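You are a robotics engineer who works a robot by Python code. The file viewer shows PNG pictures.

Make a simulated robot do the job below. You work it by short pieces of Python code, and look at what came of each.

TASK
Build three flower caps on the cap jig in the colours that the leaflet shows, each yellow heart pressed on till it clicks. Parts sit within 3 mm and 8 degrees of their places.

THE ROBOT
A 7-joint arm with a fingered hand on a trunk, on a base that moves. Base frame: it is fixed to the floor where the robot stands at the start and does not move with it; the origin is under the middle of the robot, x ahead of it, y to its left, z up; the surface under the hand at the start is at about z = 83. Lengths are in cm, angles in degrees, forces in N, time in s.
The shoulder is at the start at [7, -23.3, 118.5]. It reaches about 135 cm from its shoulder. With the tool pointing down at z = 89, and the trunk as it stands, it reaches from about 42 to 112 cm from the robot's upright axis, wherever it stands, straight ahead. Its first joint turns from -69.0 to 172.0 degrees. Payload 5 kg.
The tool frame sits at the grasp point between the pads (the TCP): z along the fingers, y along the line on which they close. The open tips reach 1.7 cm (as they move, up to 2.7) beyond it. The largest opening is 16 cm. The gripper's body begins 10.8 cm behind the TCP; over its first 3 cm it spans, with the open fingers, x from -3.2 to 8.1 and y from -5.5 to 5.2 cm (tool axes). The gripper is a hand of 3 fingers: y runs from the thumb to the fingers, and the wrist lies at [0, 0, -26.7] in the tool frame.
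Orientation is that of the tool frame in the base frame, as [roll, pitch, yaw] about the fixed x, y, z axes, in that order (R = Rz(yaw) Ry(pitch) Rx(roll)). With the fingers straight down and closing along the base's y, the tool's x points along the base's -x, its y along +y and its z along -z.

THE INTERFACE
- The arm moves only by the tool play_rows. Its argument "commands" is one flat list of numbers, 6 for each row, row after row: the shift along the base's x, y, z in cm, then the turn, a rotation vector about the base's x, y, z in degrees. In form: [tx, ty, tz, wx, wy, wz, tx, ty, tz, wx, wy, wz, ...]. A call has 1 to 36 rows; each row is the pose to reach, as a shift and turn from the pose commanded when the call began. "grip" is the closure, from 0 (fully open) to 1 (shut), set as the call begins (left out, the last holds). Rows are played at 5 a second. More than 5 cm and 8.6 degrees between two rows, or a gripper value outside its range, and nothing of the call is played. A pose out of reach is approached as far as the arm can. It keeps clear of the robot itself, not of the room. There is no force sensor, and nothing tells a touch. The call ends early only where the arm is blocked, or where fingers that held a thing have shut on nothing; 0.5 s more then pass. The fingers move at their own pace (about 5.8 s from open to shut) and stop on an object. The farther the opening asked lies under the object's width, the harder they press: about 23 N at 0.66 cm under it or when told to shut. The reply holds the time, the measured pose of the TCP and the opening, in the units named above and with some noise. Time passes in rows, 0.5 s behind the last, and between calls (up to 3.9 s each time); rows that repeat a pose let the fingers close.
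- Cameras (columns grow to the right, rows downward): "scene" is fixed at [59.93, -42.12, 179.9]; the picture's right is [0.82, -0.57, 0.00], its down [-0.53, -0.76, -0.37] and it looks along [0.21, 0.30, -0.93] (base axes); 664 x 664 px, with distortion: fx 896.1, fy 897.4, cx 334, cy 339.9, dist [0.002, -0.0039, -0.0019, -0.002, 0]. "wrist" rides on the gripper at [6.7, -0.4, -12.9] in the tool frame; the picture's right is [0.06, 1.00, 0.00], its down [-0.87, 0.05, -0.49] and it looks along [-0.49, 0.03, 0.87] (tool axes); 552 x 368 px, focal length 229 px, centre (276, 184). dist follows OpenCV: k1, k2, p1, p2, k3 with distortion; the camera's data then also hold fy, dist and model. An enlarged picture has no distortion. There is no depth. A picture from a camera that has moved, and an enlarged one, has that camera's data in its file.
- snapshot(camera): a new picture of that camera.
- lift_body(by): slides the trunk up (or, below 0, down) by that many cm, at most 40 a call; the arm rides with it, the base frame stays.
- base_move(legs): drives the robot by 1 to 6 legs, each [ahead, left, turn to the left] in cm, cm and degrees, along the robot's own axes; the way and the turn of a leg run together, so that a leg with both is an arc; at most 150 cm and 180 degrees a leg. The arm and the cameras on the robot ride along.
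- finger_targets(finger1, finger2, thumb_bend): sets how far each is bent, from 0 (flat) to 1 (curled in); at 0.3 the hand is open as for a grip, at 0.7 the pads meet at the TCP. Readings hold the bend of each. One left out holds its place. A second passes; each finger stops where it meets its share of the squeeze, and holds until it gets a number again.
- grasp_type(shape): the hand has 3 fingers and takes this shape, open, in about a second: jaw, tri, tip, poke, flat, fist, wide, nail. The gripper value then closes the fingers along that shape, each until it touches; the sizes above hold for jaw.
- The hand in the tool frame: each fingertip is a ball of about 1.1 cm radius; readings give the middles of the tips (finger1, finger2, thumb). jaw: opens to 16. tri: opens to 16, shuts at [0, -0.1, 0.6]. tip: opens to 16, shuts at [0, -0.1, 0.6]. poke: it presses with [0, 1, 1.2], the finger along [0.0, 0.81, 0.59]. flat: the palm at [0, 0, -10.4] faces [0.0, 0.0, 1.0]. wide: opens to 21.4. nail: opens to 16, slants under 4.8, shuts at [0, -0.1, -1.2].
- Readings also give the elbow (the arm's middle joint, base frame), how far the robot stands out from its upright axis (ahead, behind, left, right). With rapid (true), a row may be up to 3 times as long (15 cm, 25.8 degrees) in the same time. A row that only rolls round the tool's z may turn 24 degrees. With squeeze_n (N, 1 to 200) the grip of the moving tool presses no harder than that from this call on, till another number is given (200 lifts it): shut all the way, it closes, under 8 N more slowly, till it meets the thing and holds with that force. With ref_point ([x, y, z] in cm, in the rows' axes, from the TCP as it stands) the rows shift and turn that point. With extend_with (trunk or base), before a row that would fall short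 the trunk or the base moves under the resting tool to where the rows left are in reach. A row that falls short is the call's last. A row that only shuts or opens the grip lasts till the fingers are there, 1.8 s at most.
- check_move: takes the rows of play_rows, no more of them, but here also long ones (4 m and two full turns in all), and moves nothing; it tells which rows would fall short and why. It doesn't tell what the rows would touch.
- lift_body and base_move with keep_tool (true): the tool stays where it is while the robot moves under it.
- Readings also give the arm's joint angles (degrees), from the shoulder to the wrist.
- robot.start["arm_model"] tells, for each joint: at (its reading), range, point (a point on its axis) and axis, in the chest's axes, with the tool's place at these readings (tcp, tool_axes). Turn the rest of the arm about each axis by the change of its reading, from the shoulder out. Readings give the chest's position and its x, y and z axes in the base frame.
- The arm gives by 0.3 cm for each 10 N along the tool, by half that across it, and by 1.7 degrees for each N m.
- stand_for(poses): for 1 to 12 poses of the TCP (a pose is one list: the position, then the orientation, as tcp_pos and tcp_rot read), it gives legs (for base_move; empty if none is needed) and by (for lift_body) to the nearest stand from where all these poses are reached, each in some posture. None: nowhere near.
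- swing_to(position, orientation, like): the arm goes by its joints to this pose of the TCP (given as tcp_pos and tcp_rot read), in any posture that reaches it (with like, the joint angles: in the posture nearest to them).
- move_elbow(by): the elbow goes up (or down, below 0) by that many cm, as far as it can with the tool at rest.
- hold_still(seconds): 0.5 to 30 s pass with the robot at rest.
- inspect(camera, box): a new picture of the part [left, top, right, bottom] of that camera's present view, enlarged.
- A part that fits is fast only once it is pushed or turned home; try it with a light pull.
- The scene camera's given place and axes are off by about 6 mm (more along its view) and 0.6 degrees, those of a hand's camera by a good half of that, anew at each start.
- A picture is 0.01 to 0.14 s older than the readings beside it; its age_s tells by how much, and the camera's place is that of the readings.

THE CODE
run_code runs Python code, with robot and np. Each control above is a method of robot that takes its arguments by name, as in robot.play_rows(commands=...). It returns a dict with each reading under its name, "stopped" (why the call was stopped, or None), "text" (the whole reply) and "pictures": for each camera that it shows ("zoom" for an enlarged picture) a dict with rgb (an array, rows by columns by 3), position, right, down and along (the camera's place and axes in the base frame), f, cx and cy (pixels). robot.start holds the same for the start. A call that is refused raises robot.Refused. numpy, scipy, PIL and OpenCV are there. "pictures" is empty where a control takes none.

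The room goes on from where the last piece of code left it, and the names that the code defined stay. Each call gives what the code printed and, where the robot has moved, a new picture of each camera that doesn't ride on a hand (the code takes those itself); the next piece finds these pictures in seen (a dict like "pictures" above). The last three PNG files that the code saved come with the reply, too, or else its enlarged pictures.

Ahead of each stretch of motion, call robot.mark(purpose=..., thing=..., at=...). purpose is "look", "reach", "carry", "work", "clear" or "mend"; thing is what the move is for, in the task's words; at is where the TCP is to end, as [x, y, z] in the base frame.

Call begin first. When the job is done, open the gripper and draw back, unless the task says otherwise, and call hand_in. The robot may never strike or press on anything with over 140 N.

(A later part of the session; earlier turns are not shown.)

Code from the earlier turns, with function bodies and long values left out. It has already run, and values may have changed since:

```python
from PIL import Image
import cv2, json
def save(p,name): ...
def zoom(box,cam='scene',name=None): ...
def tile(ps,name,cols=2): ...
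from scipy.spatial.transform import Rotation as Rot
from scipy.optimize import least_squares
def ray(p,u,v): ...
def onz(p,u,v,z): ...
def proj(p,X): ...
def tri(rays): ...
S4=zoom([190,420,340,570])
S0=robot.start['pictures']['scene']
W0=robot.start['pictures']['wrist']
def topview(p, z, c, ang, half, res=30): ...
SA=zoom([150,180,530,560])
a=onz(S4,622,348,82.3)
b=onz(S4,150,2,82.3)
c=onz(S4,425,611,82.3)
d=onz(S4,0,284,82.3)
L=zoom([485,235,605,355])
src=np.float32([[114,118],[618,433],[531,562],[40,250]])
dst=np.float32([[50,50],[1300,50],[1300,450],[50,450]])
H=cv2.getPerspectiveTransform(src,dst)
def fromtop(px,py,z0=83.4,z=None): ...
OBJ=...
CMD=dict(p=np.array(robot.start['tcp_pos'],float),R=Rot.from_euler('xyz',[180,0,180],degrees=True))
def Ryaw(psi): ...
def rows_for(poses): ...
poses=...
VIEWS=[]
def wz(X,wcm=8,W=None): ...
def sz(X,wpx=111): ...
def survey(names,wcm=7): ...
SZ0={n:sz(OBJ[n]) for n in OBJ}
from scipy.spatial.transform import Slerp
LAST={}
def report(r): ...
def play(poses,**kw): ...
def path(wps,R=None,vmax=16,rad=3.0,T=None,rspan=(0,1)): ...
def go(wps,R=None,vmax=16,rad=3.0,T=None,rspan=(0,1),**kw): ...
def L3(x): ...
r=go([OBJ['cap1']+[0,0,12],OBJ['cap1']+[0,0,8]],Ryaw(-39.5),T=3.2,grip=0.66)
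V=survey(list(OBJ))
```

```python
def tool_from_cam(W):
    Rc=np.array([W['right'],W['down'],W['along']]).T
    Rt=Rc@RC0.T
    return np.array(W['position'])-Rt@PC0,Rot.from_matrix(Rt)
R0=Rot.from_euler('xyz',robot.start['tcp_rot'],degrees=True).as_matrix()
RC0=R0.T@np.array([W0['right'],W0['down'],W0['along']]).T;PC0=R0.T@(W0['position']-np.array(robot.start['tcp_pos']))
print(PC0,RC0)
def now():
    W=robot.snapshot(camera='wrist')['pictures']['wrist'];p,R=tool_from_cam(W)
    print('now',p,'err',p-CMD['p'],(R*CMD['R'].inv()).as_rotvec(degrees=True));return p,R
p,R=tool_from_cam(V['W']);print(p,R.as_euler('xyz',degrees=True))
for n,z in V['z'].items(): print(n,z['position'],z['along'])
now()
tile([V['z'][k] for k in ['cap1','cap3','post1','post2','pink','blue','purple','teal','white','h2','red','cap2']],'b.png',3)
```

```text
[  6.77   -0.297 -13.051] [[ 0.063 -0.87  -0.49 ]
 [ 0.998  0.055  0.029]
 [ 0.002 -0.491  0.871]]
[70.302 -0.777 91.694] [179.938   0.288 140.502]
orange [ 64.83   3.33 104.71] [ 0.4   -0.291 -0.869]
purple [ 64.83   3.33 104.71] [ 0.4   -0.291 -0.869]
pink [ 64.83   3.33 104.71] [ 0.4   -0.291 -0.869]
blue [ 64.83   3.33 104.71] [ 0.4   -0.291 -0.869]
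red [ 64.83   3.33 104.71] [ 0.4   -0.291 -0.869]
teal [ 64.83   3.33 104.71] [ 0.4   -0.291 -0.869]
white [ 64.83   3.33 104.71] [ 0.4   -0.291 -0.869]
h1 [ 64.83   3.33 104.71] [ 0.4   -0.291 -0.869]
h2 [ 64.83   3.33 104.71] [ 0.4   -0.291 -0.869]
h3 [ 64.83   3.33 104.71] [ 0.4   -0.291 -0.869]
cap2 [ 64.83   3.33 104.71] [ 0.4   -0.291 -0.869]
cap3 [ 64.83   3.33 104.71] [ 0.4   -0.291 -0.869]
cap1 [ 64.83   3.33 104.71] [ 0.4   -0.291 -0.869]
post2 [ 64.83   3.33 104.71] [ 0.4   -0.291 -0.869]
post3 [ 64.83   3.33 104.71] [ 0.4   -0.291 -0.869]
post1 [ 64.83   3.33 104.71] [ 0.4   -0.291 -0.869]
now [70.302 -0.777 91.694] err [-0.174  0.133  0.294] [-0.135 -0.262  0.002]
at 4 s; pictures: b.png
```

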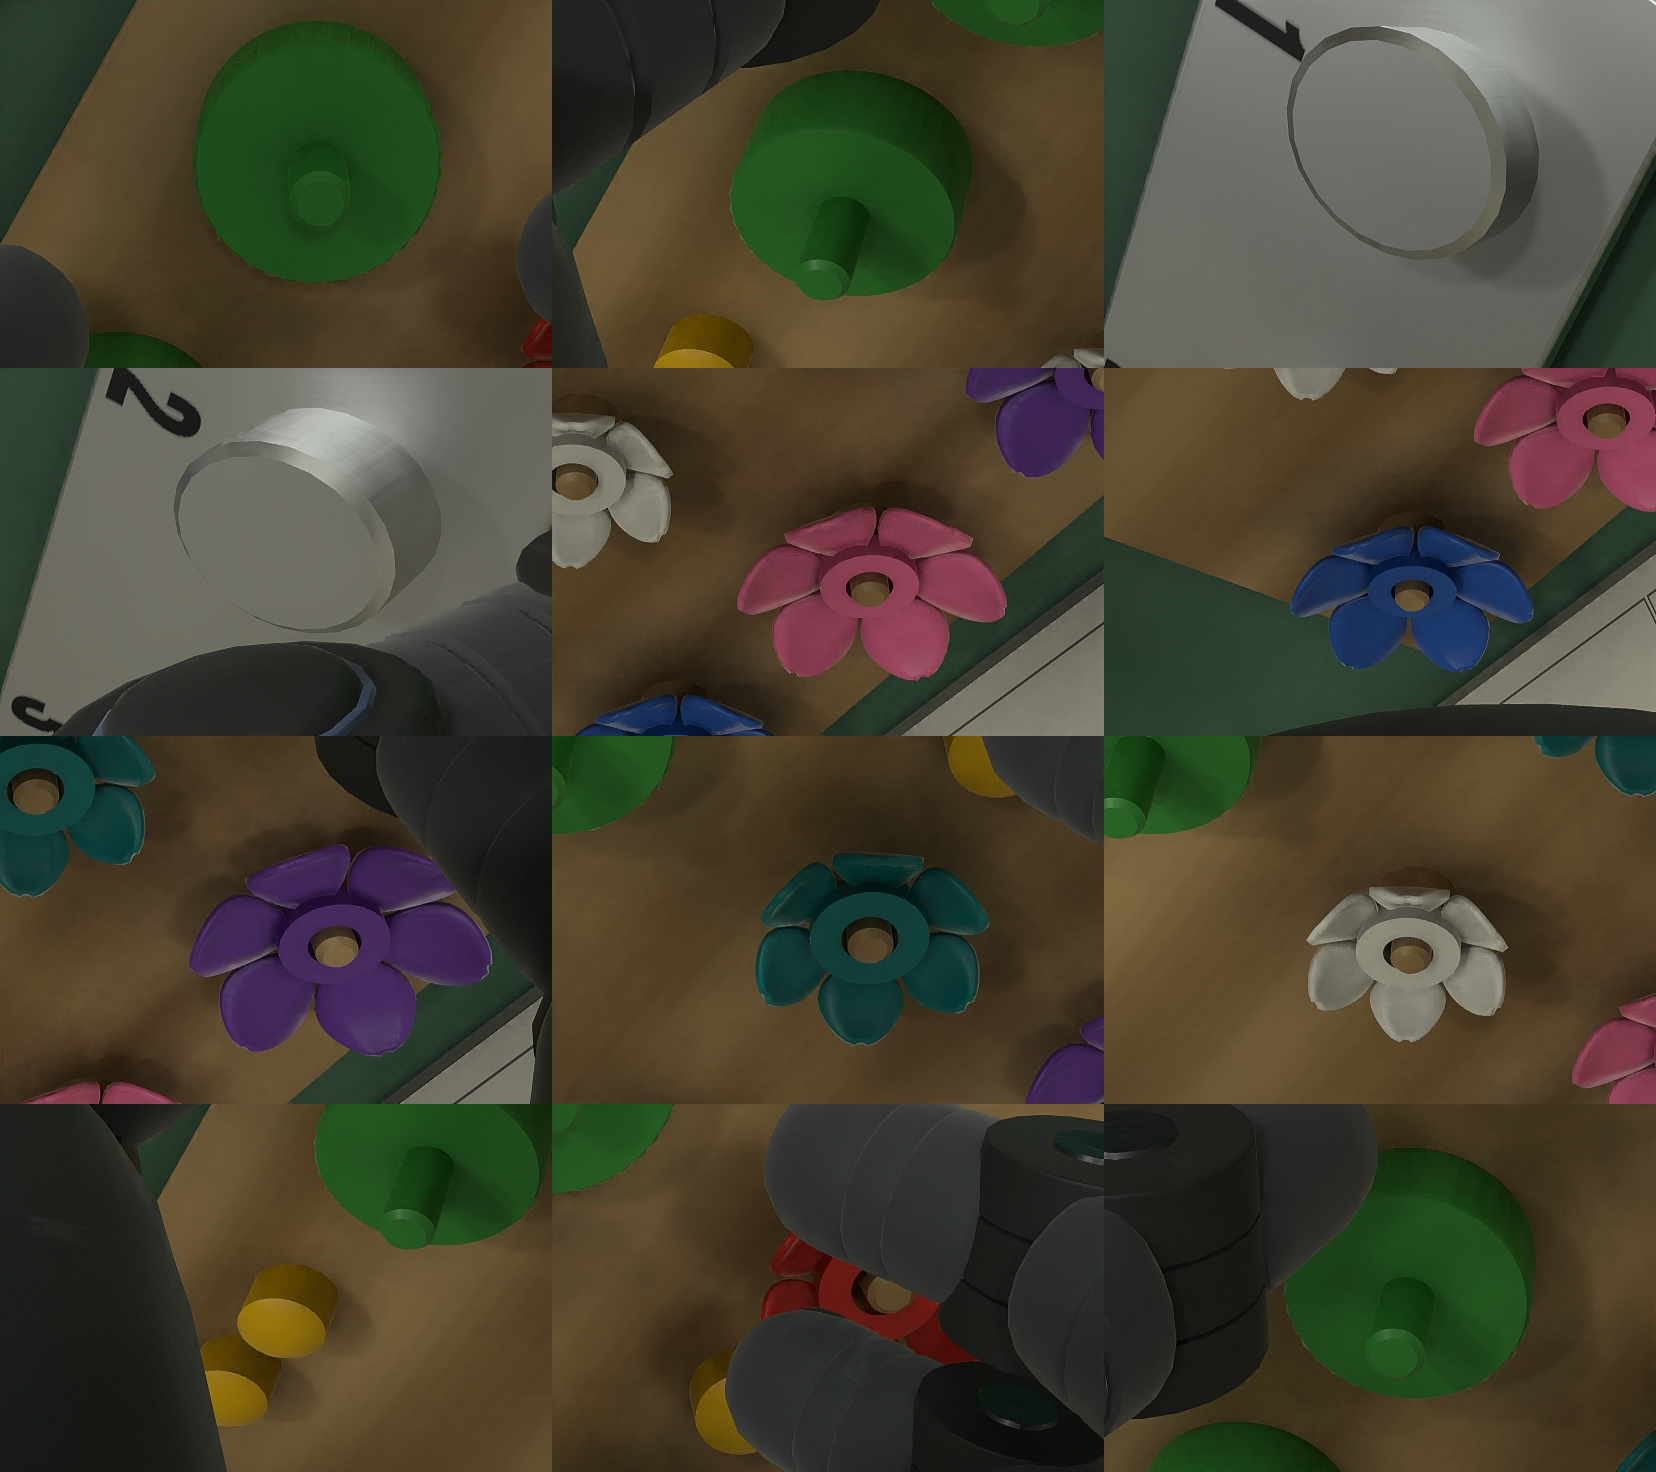

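```python
from scipy.ndimage import map_coordinates, gaussian_filter
def grads(p):
    if '_g' not in p:
        im=np.log(np.asarray(p['rgb']).astype(float)+12)
        p['_g']=(gaussian_filter(im,(1.1,1.1,0),order=(0,1,0)).astype(np.float32),gaussian_filter(im,(1.1,1.1,0),order=(1,0,0)).astype(np.float32))
    return p['_g']
def circ(c,r,n=90,nrm=None):
    t=np.linspace(0,2*np.pi,n,endpoint=False)
    e1=np.array([1.,0,0]);e2=np.array([0,1.,0])
    if nrm is not None:
        nrm=np.asarray(nrm)/np.linalg.norm(nrm);e1=e1-nrm*(e1@nrm);e1/=np.linalg.norm(e1);e2=np.cross(nrm,e1)
    return np.asarray(c)+r*(np.cos(t)[:,None]*e1+np.sin(t)[:,None]*e2)
def normals(uv):
    tg=np.roll(uv,-1,0)-np.roll(uv,1,0);tg/=np.linalg.norm(tg,axis=1)[:,None];return np.stack([tg[:,1],-tg[:,0]],1)
def gsamp(p,uv,nn):
    gx,gy=grads(p);sh=uv.shape[:-1]
    u=(uv[...,0]-.5).astype(np.float32).reshape(-1,sh[-1]);v=(uv[...,1]-.5).astype(np.float32).reshape(-1,sh[-1])
    a=cv2.remap(gx,u,v,cv2.INTER_LINEAR).reshape(*sh,3);b=cv2.remap(gy,u,v,cv2.INTER_LINEAR).reshape(*sh,3)
    return np.linalg.norm(a*nn[...,0:1]+b*nn[...,1:2],axis=-1)
def backz(p,uv,z):
    d=np.array(p['along'])+np.outer((uv[:,0]-p['cx'])/p['f'],p['right'])+np.outer((uv[:,1]-p['cy'])/p['f'],p['down'])
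    o=np.array(p['position']);return o+d*((z-o[2])/d[:,2])[:,None]
def fitcirc(p,c,r,rng=0.5,dr=0.04,cap=0.06):
    c=np.array(c,float);sc=p['f']/((c-p['position'])@p['along']);st=min(1.5/sc,rng/2+1e-6)
    g=np.arange(-rng,rng+1e-6,st);D=np.stack(np.meshgrid(g,g,[0]),-1).reshape(-1,3)
    if len(D)>25000: g=np.linspace(-rng,rng,150);D=np.stack(np.meshgrid(g,g,[0]),-1).reshape(-1,3)
    best=(-1,)
    for rr in r*np.linspace(1-dr,1+dr,max(3,int(2*dr*r*sc/1.5))|1):
        C=circ(c,rr,48);nn=normals(proj(p,C))
        s=np.minimum(gsamp(p,proj(p,C[None]+D[:,None]),nn[None]),cap).mean(1);k=s.argmax()
        if s[k]>best[0]: best=(s[k],c+D[k],rr)
    _,c,r=best
    for w in (3,2):
        uv=proj(p,circ(c,r,120));nn=normals(uv);o=np.arange(-w,w+.01,.2)
        G=gsamp(p,uv[:,None]+o[None,:,None]*nn[:,None],nn[:,None]);k=G.argmax(1)
        ok=(k>0)&(k<len(o)-1)&(G.max(1)>0.012)
        E=(uv+o[k][:,None]*nn)[ok]
        if len(E)<8: return None
        X=backz(p,E,c[2])
        s=least_squares(lambda q:(np.linalg.norm(X[:,:2]-q[:2],axis=1)-q[2])*sc,[c[0],c[1],r],loss='cauchy',f_scale=.5)
        c=np.array([s.x[0],s.x[1],c[2]]);r=s.x[2]
    inl=np.abs(s.fun)<1.2
    return dict(c=c,r=r,E=E[inl],n=int(inl.sum()),p=p)
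def draw(p,circles=(),pts=(),gain=1.4):
    im=np.clip(np.asarray(p['rgb'])*gain,0,255).astype(np.uint8).copy()
    for C in circles:
        for u,v in proj(p,C):
            if abs(u)<5000 and abs(v)<5000: cv2.circle(im,(int(u),int(v)),1,(255,255,255),-1)
    for u,v in pts: cv2.circle(im,(int(u),int(v)),1,(255,0,255),-1)
    return im
for k in ('cap1','cap2','cap3'): OBJ[k][2]=83.6
OBS=[]
def feat(n,kind):
    c=OBJ[n].copy()
    if kind=='stem': c[2]+=1.75
    return c
RAD=dict(hub=1.11,hole=.58,stem=.39,rim=2.14,post=1.75,heart=.95)
def obs(vi,n,kind,p,rng=.5,c=None,add=True):
    f=fitcirc(p,feat(n,kind) if c is None else c,RAD[kind],rng)
    if f is None: print(vi,n,kind,'none');return draw(p)
    f.update(v=vi,name=n,kind=kind)
    if add: OBS.append(f)
    print(vi,n,kind,f['c'],round(f['r'],3),f['n']);return draw(p,pts=f['E'])
def kinds(n): return ['stem','rim'] if n[:3]=='cap' else ['post'] if n[:4]=='post' else ['heart'] if n[0]=='h' else ['hub']
ims=[]
for n in ['orange','purple','pink','blue','red','teal','white','h1','h2','h3','cap2','cap3','post2','post3']:
    for k in kinds(n): ims.append(obs('s',n,k,SZ0[n],.3)[182:482,182:482])
tile(ims,'a.png',4)
ims=[]
for n in ['orange','purple','red','h2','h3','cap1','cap2','cap3','post1','post2']:
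    for k in kinds(n): ims.append(obs(0,n,k,VIEWS[0]['z'][n],.8))
tile(ims,'b.png',3)
ims=[]
for n in ['purple','pink','blue','teal','white','h2','cap1','cap2','cap3','post1','post2']:
    for k in kinds(n): ims.append(obs(1,n,k,VIEWS[1]['z'][n],1.1))
tile(ims,'c.png',3)
```

```text
s orange hub [84.224  4.341 83.4  ] 1.115 118
s purple hub [87.099 -3.255 83.4  ] 1.117 118
s pink hub [ 89.991 -10.877  83.4  ] 1.119 113
s blue hub [ 92.859 -18.48   83.4  ] 1.119 115
s red hub [77.227  1.633 83.4  ] 1.117 118
s teal hub [80.158 -5.847 83.4  ] 1.118 119
s white hub [ 83.217 -14.029  83.4  ] 1.12 119
s h1 heart [78.479 -1.738 82.6  ] 0.937 120
s h2 heart [ 77.534 -20.929  82.6  ] 0.934 115
s h3 heart [ 78.354 -23.655  82.6  ] 0.936 112
s cap2 stem [73.019 -7.648 85.35 ] 0.384 117
s cap2 rim [73.008 -7.659 83.6  ] 2.121 99
s cap3 stem [ 75.602 -14.494  85.35 ] 0.386 117
s cap3 rim [ 75.596 -14.499  83.6  ] 2.125 95
s post2 post [ 63.714 -14.065  84.7  ] 1.698 97
s post3 post [ 66.445 -22.255  84.7  ] 1.698 120
0 orange hub [84.661  4.847 83.4  ] 1.157 120
0 purple hub [87.714 -3.006 83.4  ] 1.157 120
0 red hub [77.459  1.952 83.4  ] 1.156 119
0 h2 heart [ 78.075 -21.744  82.6  ] 0.978 109
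0 h3 heart [ 78.947 -24.568  82.6  ] 0.972 101
0 cap1 stem [70.473 -0.673 85.35 ] 0.399 117
0 cap1 rim [70.446 -0.64  83.6  ] 2.188 104
0 cap2 stem [73.215 -7.76  85.35 ] 0.403 102
0 cap2 rim [73.181 -7.707 83.6  ] 2.191 107
0 cap3 stem [ 75.959 -14.838  85.35 ] 0.398 102
0 cap3 rim [ 75.918 -14.773  83.6  ] 2.194 89
0 post1 post [60.77  -5.694 84.7  ] 1.742 118
0 post2 post [ 63.649 -14.086  84.7  ] 1.743 118
1 purple hub [86.967 -4.142 83.4  ] 1.074 42
1 pink hub [ 89.501 -10.212  83.4  ] 1.053 40
1 blue hub [ 93.727 -17.536  83.4  ] 1.207 39
1 teal hub [81.134 -5.393 83.4  ] 1.199 119
1 white hub [ 84.215 -13.057  83.4  ] 1.143 39
1 h2 heart [ 78.556 -21.887  82.6  ] 1.014 104
1 cap1 stem [70.705 -0.107 85.35 ] 0.415 115
1 cap1 rim [70.667 -0.095 83.6  ] 2.272 89
1 cap2 stem [73.552 -7.465 85.35 ] 0.415 97
1 cap2 rim [73.485 -7.393 83.6  ] 2.267 97
1 cap3 stem [ 76.403 -14.827  85.35 ] 0.413 92
1 cap3 rim [ 76.314 -14.7    83.6  ] 2.267 89
1 post1 post [60.697 -5.394 84.7  ] 1.794 116
1 post2 post [ 63.658 -14.024  84.7  ] 1.793 102
at 4 s; pictures: a.png, b.png, c.png
```

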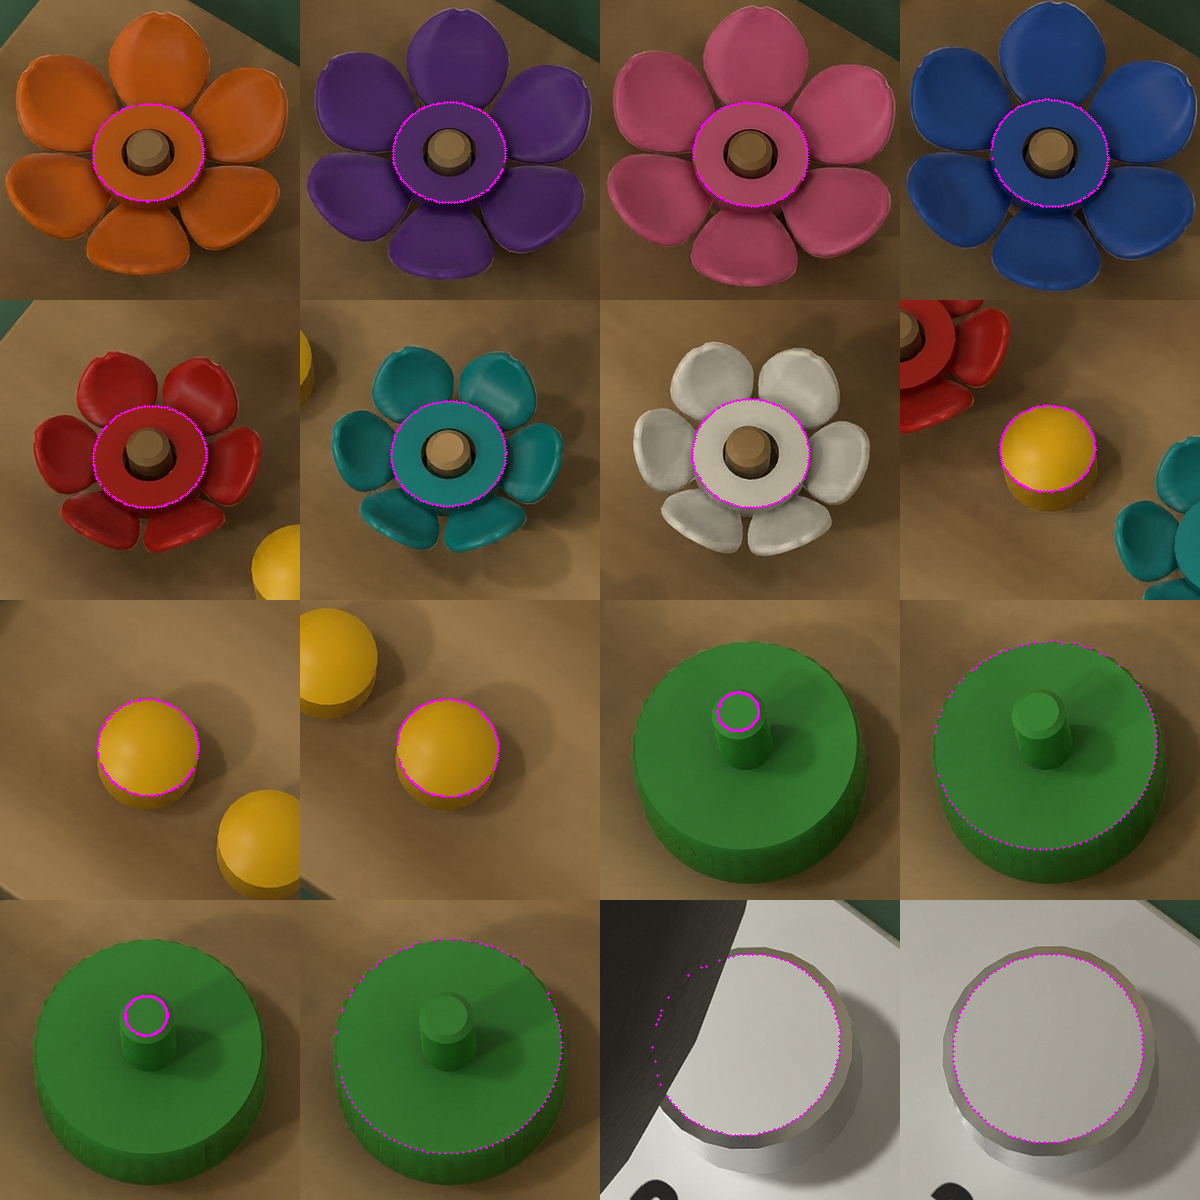

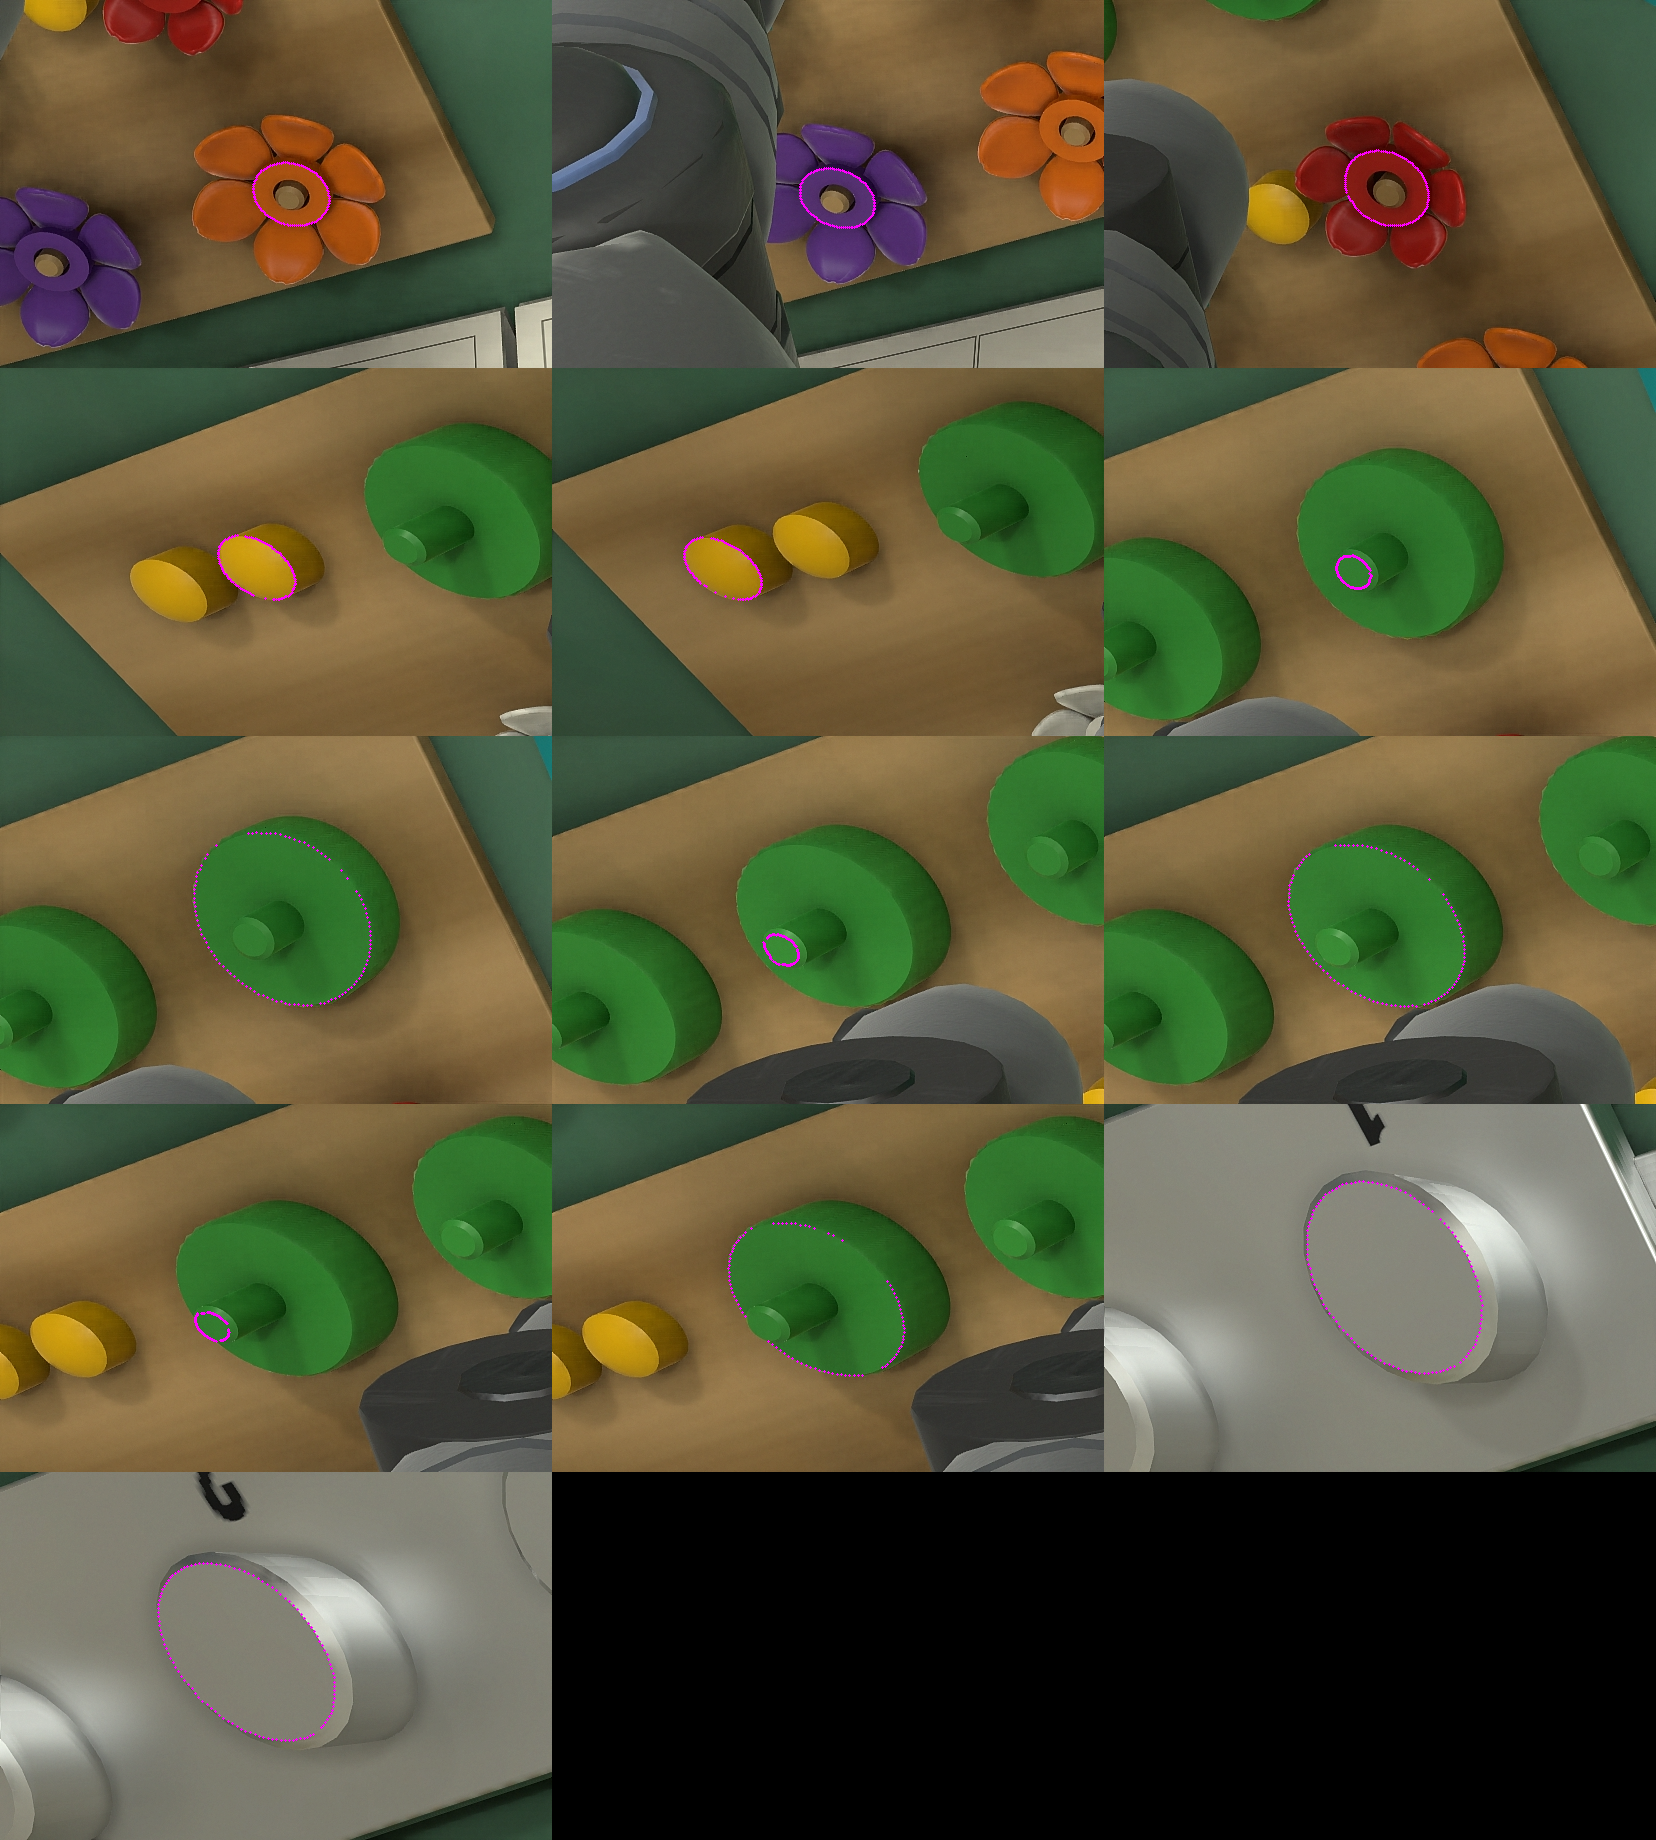

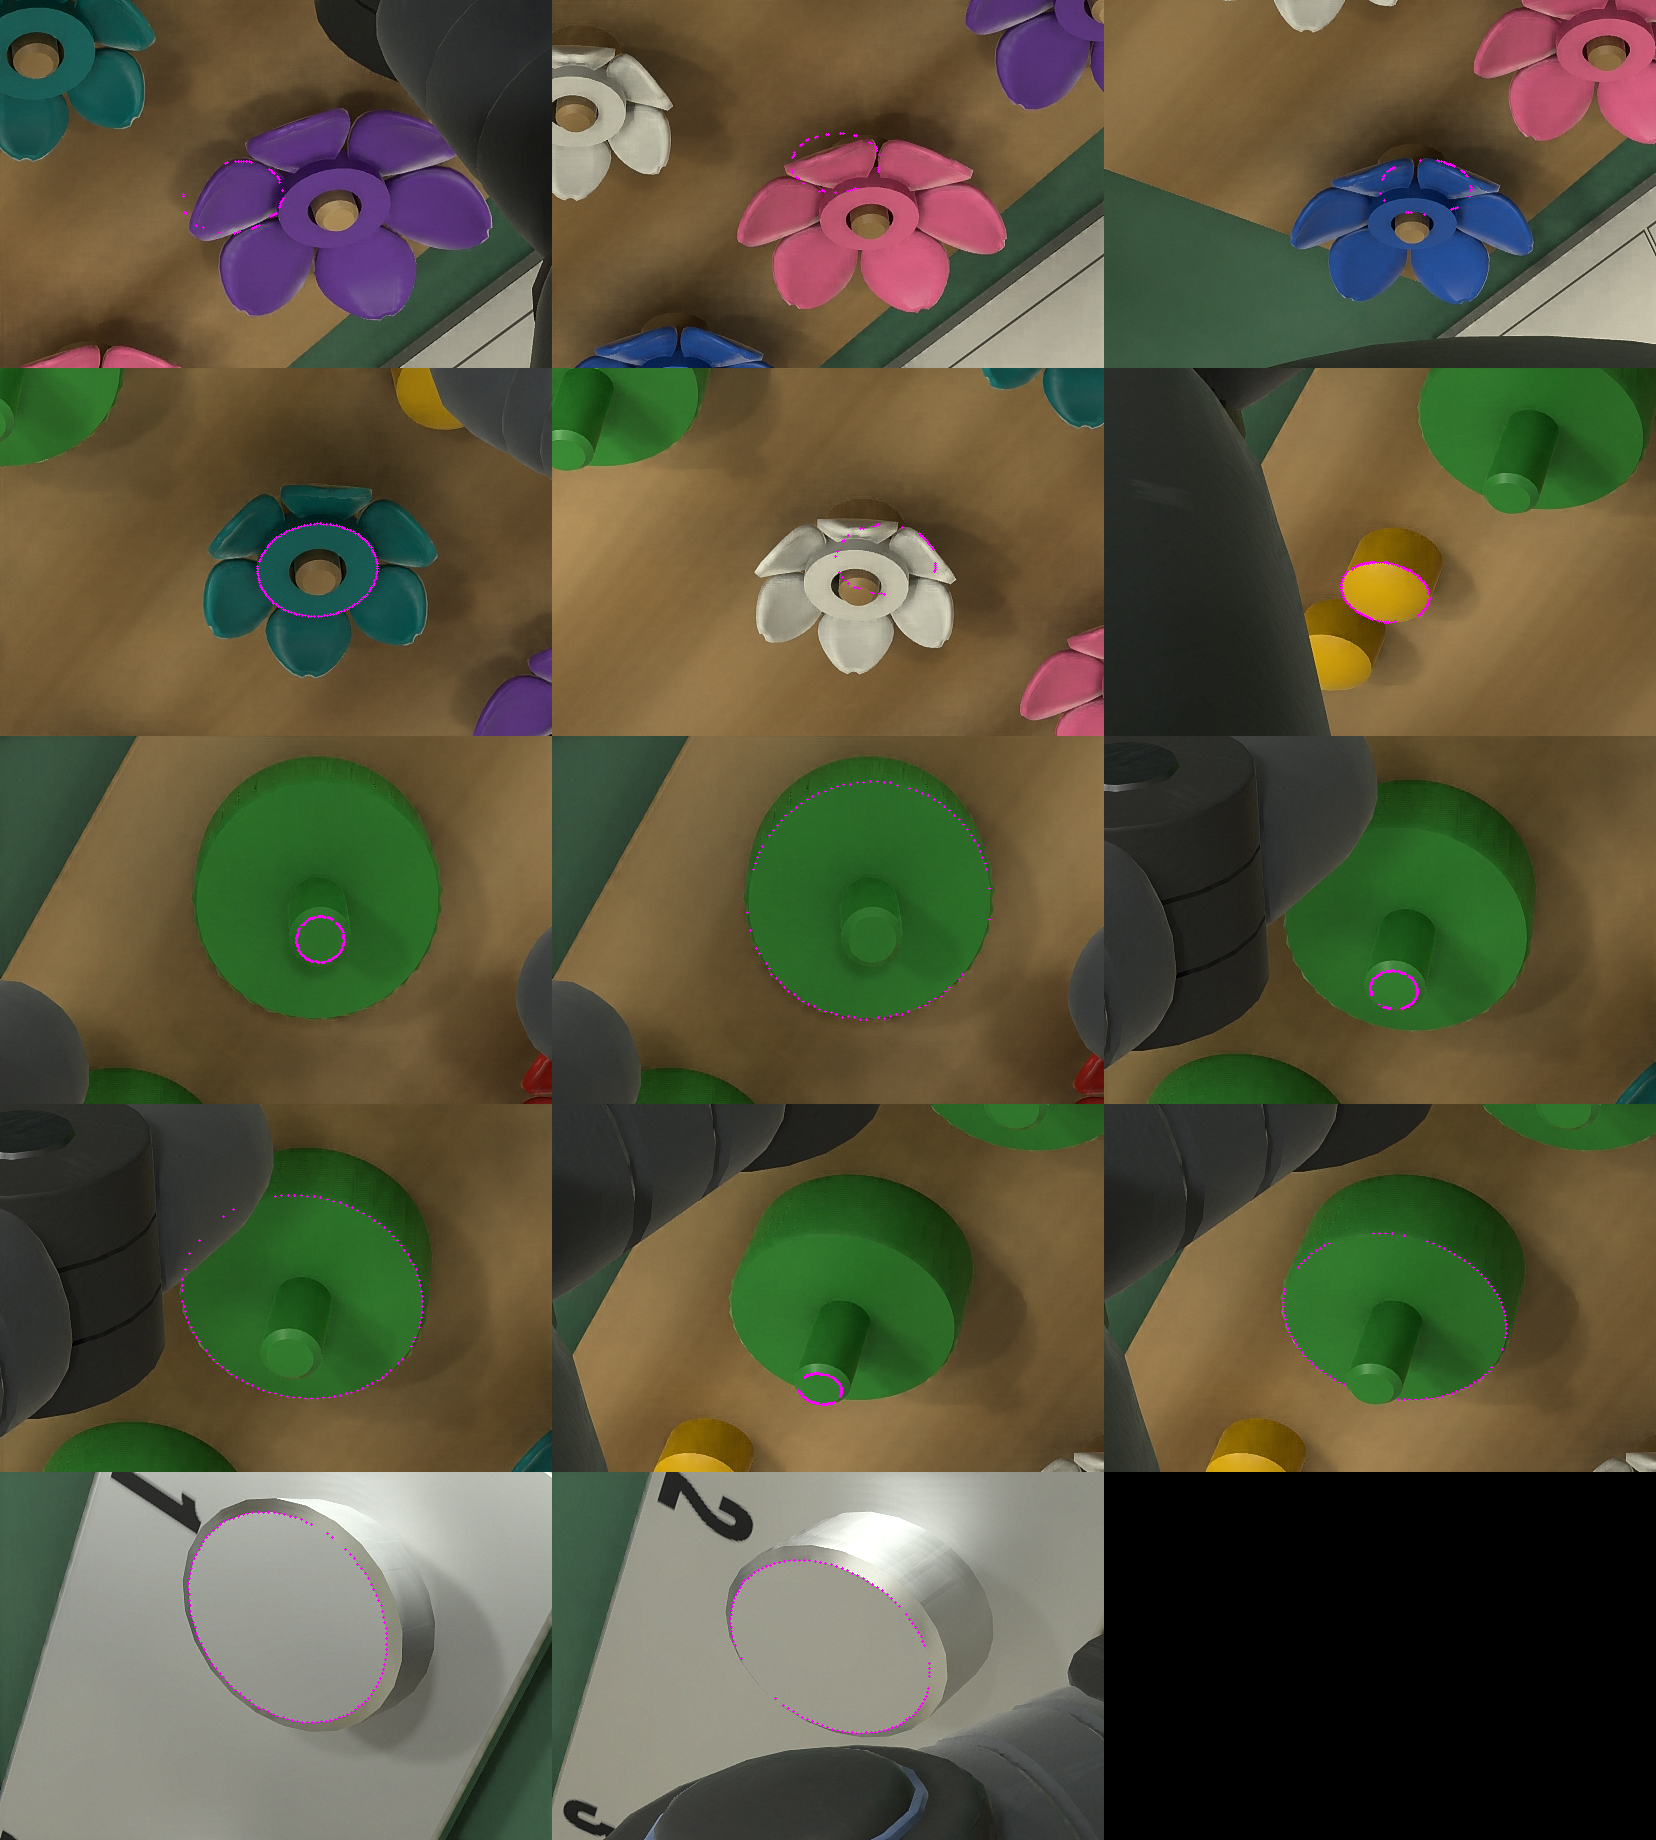

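```python
OBS=[o for o in OBS if o['n']>60]
PAR={}
def corr(p,d,df=0):
    Rc=np.array([p['right'],p['down'],p['along']]).T
    U,_,Vt=np.linalg.svd(Rc);Rc=U@Vt
    q=dict(p);q['position']=np.array(p['position'])+Rc@d[:3]
    R2=Rc@cv2.Rodrigues(np.radians(np.asarray(d[3:6],float)))[0]
    q['right'],q['down'],q['along']=R2.T;q['f']=p['f']*(1+df);return q
def camof(v,p,P=None):
    P=P or PAR
    if v=='s': return corr(p,P['scene'],P['fs'][0])
    return corr(p,P['wrist']+P.get(('v',v),0),P['fw'][0])
def zkey(o):
    n=o['name']
    if '@' in n: return ('z',n,o['kind'])
    return ('z',o['kind']+('S' if n in('red','teal','white') else ''))
def bundle(sv=(.03,.05),verbose=True):
    P=PAR;pri={'wrist':np.array([.3]*3+[.3]*3),'scene':np.array([.6,.6,1.2,.6,.6,.6]),'fw':np.array([.003]),'fs':np.array([.004])}
    keys=list(pri)
    for k in keys: P.setdefault(k,np.zeros(len(pri[k])))
    for o in OBS:
        ks={('xy',o['name']):o['c'][:2].copy(),zkey(o):o['c'][2:].copy(),('r',o['kind']):np.array([o['r']])}
        if o['v']!='s': ks[('v',o['v'])]=np.zeros(6);pri[('v',o['v'])]=np.array([sv[0]]*3+[sv[1]]*3)
        for k,x in ks.items():
            P.setdefault(k,x)
            if k not in keys: keys.append(k)
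    idx={};i=0
    for k in keys: idx[k]=slice(i,i+len(P[k]));i+=len(P[k])
    def one(o,Q):
        q=camof(o['v'],o['p'],Q);z=Q[zkey(o)][0];c=np.r_[Q[('xy',o['name'])],z]
        E=o['E'][::2]
        X=backz(q,E,z);sc=q['f']/np.linalg.norm(c-q['position'])
        return (np.linalg.norm(X[:,:2]-c[:2],axis=1)-Q[('r',o['kind'])][0])*sc/1.5
    x=np.concatenate([P[k] for k in keys])
    for it in range(8):
        Q={k:x[idx[k]] for k in keys};H=np.zeros((len(x),len(x)));g=np.zeros(len(x))
        for k,s in pri.items():
            ii=np.arange(len(x))[idx[k]];H[ii,ii]+=1/s**2;g[ii]+=x[ii]/s**2
        for o in OBS:
            ks=[('xy',o['name']),zkey(o),('r',o['kind'])]+(['scene','fs'] if o['v']=='s' else ['wrist','fw',('v',o['v'])])
            ii=np.concatenate([np.arange(len(x))[idx[k]] for k in ks]);r0=one(o,Q);J=np.zeros((len(r0),len(ii)))
            for j,a in enumerate(ii):
                x[a]+=1e-5;J[:,j]=(one(o,Q)-r0)/1e-5;x[a]-=1e-5
            o['rms']=1.5*np.sqrt(np.mean(r0**2));w=1 if it<3 else 1/(1+(o['rms']/1.5)**2)
            H[np.ix_(ii,ii)]+=w*J.T@J;g[ii]+=w*J.T@r0
        x=x-np.linalg.solve(H+1e-6*np.eye(len(x)),g)
    sd=np.sqrt(np.diag(np.linalg.inv(H)))
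    for k in keys:
        P[k]=x[idx[k]].copy()
        if verbose: print(k,P[k],'+-',sd[idx[k]])
    print('bad',[(o['v'],o['name'],o['kind'],round(o['rms'],2)) for o in OBS if o['rms']>.8],'median',np.median([o['rms'] for o in OBS]))
    for o in OBS:
        RAD[o['kind']]=P[('r',o['kind'])][0]
        if o['kind']!='stem' or '@' in o['name']: OBJ[o['name']]=np.r_[P[('xy',o['name'])],P[zkey(o)]]
bundle(verbose=False)
def obs(vi,n,kind,p,rng=.3,c=None,add=True,minn=60):
    grads(p);f=fitcirc(camof(vi,p),feat(n,kind) if c is None else c,RAD[kind],rng,dr=.02)
    if f is None: print(vi,n,kind,'none');return draw(p)
    f.update(v=vi,name=n,kind=kind,p=p)
    if add and f['n']>=minn: OBS.append(f)
    print(vi,n,kind,f['c'],round(f['r'],3),f['n']);return draw(p,pts=f['E'])
for n in ['purple','pink','blue','white']: obs(1,n,'hub',VIEWS[1]['z'][n])
bundle(sv=(.05,.1))
```

```text
bad [] median 0.30484446844814034
1 purple hub [86.417 -2.285 85.156] 1.1 116
1 pink hub [89.317 -9.757 85.156] 1.099 115
1 blue hub [ 92.202 -17.219  85.156] 1.101 118
1 white hub [ 82.689 -12.932  85.152] 1.101 117
wrist [-0.278 -0.002 -0.004 -0.017  0.057  0.067] +- [0.133 0.182 0.261 0.095 0.145 0.216]
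scene [-0.583 -0.283  0.483  0.487 -0.238 -0.494] +- [0.28  0.249 0.533 0.097 0.127 0.233]
fw [0.001] +- [0.002]
fs [-0.] +- [0.004]
('xy', 'orange') [83.571  5.203] +- [0.201 0.194]
('z', 'hub') [85.089] +- [0.324]
('r', 'hub') [1.101] +- [0.005]
('xy', 'purple') [86.461 -2.262] +- [0.213 0.208]
('xy', 'pink') [89.36  -9.743] +- [0.229 0.226]
('xy', 'blue') [ 92.238 -17.204] +- [0.25  0.249]
('xy', 'red') [76.703  2.453] +- [0.175 0.171]
('z', 'hubS') [85.088] +- [0.323]
('xy', 'teal') [79.647 -4.896] +- [0.188 0.186]
('xy', 'white') [ 82.721 -12.92 ] +- [0.208 0.208]
('xy', 'h1') [77.92  -0.955] +- [0.18  0.177]
('z', 'heart') [84.539] +- [0.324]
('r', 'heart') [0.919] +- [0.005]
('xy', 'h2') [ 77.149 -19.817] +- [0.201 0.206]
('xy', 'h3') [ 77.973 -22.483] +- [0.209 0.215]
('xy', 'cap2') [72.635 -6.747] +- [0.165 0.165]
('z', 'stem') [86.975] +- [0.319]
('r', 'stem') [0.379] +- [0.002]
('z', 'rim') [85.24] +- [0.322]
('r', 'rim') [2.087] +- [0.01]
('xy', 'cap3') [ 75.234 -13.463] +- [0.183 0.185]
('xy', 'post2') [ 63.57  -13.063] +- [0.148 0.154]
('z', 'post') [85.994] +- [0.321]
('r', 'post') [1.674] +- [0.008]
('xy', 'post3') [ 66.332 -21.118] +- [0.174 0.181]
('v', 0) [-0.009  0.016 -0.016 -0.046  0.032  0.03 ] +- [0.049 0.048 0.048 0.073 0.074 0.071]
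('xy', 'cap1') [70.041 -0.024] +- [0.152 0.151]
('xy', 'post1') [60.81  -5.016] +- [0.129 0.132]
('v', 1) [ 0.001 -0.016  0.016  0.044 -0.026 -0.023] +- [0.049 0.048 0.048 0.072 0.074 0.072]
bad [] median 0.31276103425389834
at 4 s; pictures: none, as the robot has not moved
```

```python
PC0=np.array([6.7,-.4,-12.9])
def sphere_outline(p,c,r,n=90):
    d=np.asarray(c)-p['position'];D=np.linalg.norm(d);u=d/D
    e=circ(p['position']+u*(D-r*r/D),r*np.sqrt(1-r*r/D/D),n,u);return e
W=VIEWS[1]['W'];tp,tR=tool_from_cam(W);print(tp)
tips=np.array([[1.5,3.7,.6],[-1.5,3.7,.6],[0,-3.93,.51]])
TW=tp+tR.apply(tips)
TZ=[wz(t,4.5,W) for t in TW]
ims=[draw(camof(1,p),[sphere_outline(camof(1,p),t,1.1) for t in TW],gain=2) for p in TZ]
p=VIEWS[1]['z']['cap3'];q=camof(1,p);ims.append(draw(q,[circ(OBJ['cap3']-[0,0,1.9],2.11),circ(OBJ['cap3'],.5,30)]))
p=VIEWS[1]['z']['h2'];q=camof(1,p);ims.append(draw(q,[circ(OBJ['h2']-[0,0,1.2],.92,30)]))
p=VIEWS[1]['z']['post2'];q=camof(1,p);ims.append(draw(q,[circ(OBJ['post2']-[0,0,.2],1.87),circ(OBJ['post2']-[0,0,2.1],1.87)]))
tile(ims,'a.png',3)
def big(p,k=2,**kw): return cv2.resize(draw(p,**kw),None,fx=k,fy=k,interpolation=cv2.INTER_CUBIC)
PZ={n:wz(OBJ[n],5,W) for n in ['pink','white']}
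tile([big(PZ['pink']),big(PZ['white'])],'b.png',1)
tile([draw(SZ0['pink']),draw(SZ0['white'])],'c.png',2)
```

```text
[70.313 -0.653 91.845]
at 4 s; pictures: a.png, b.png, c.png
```

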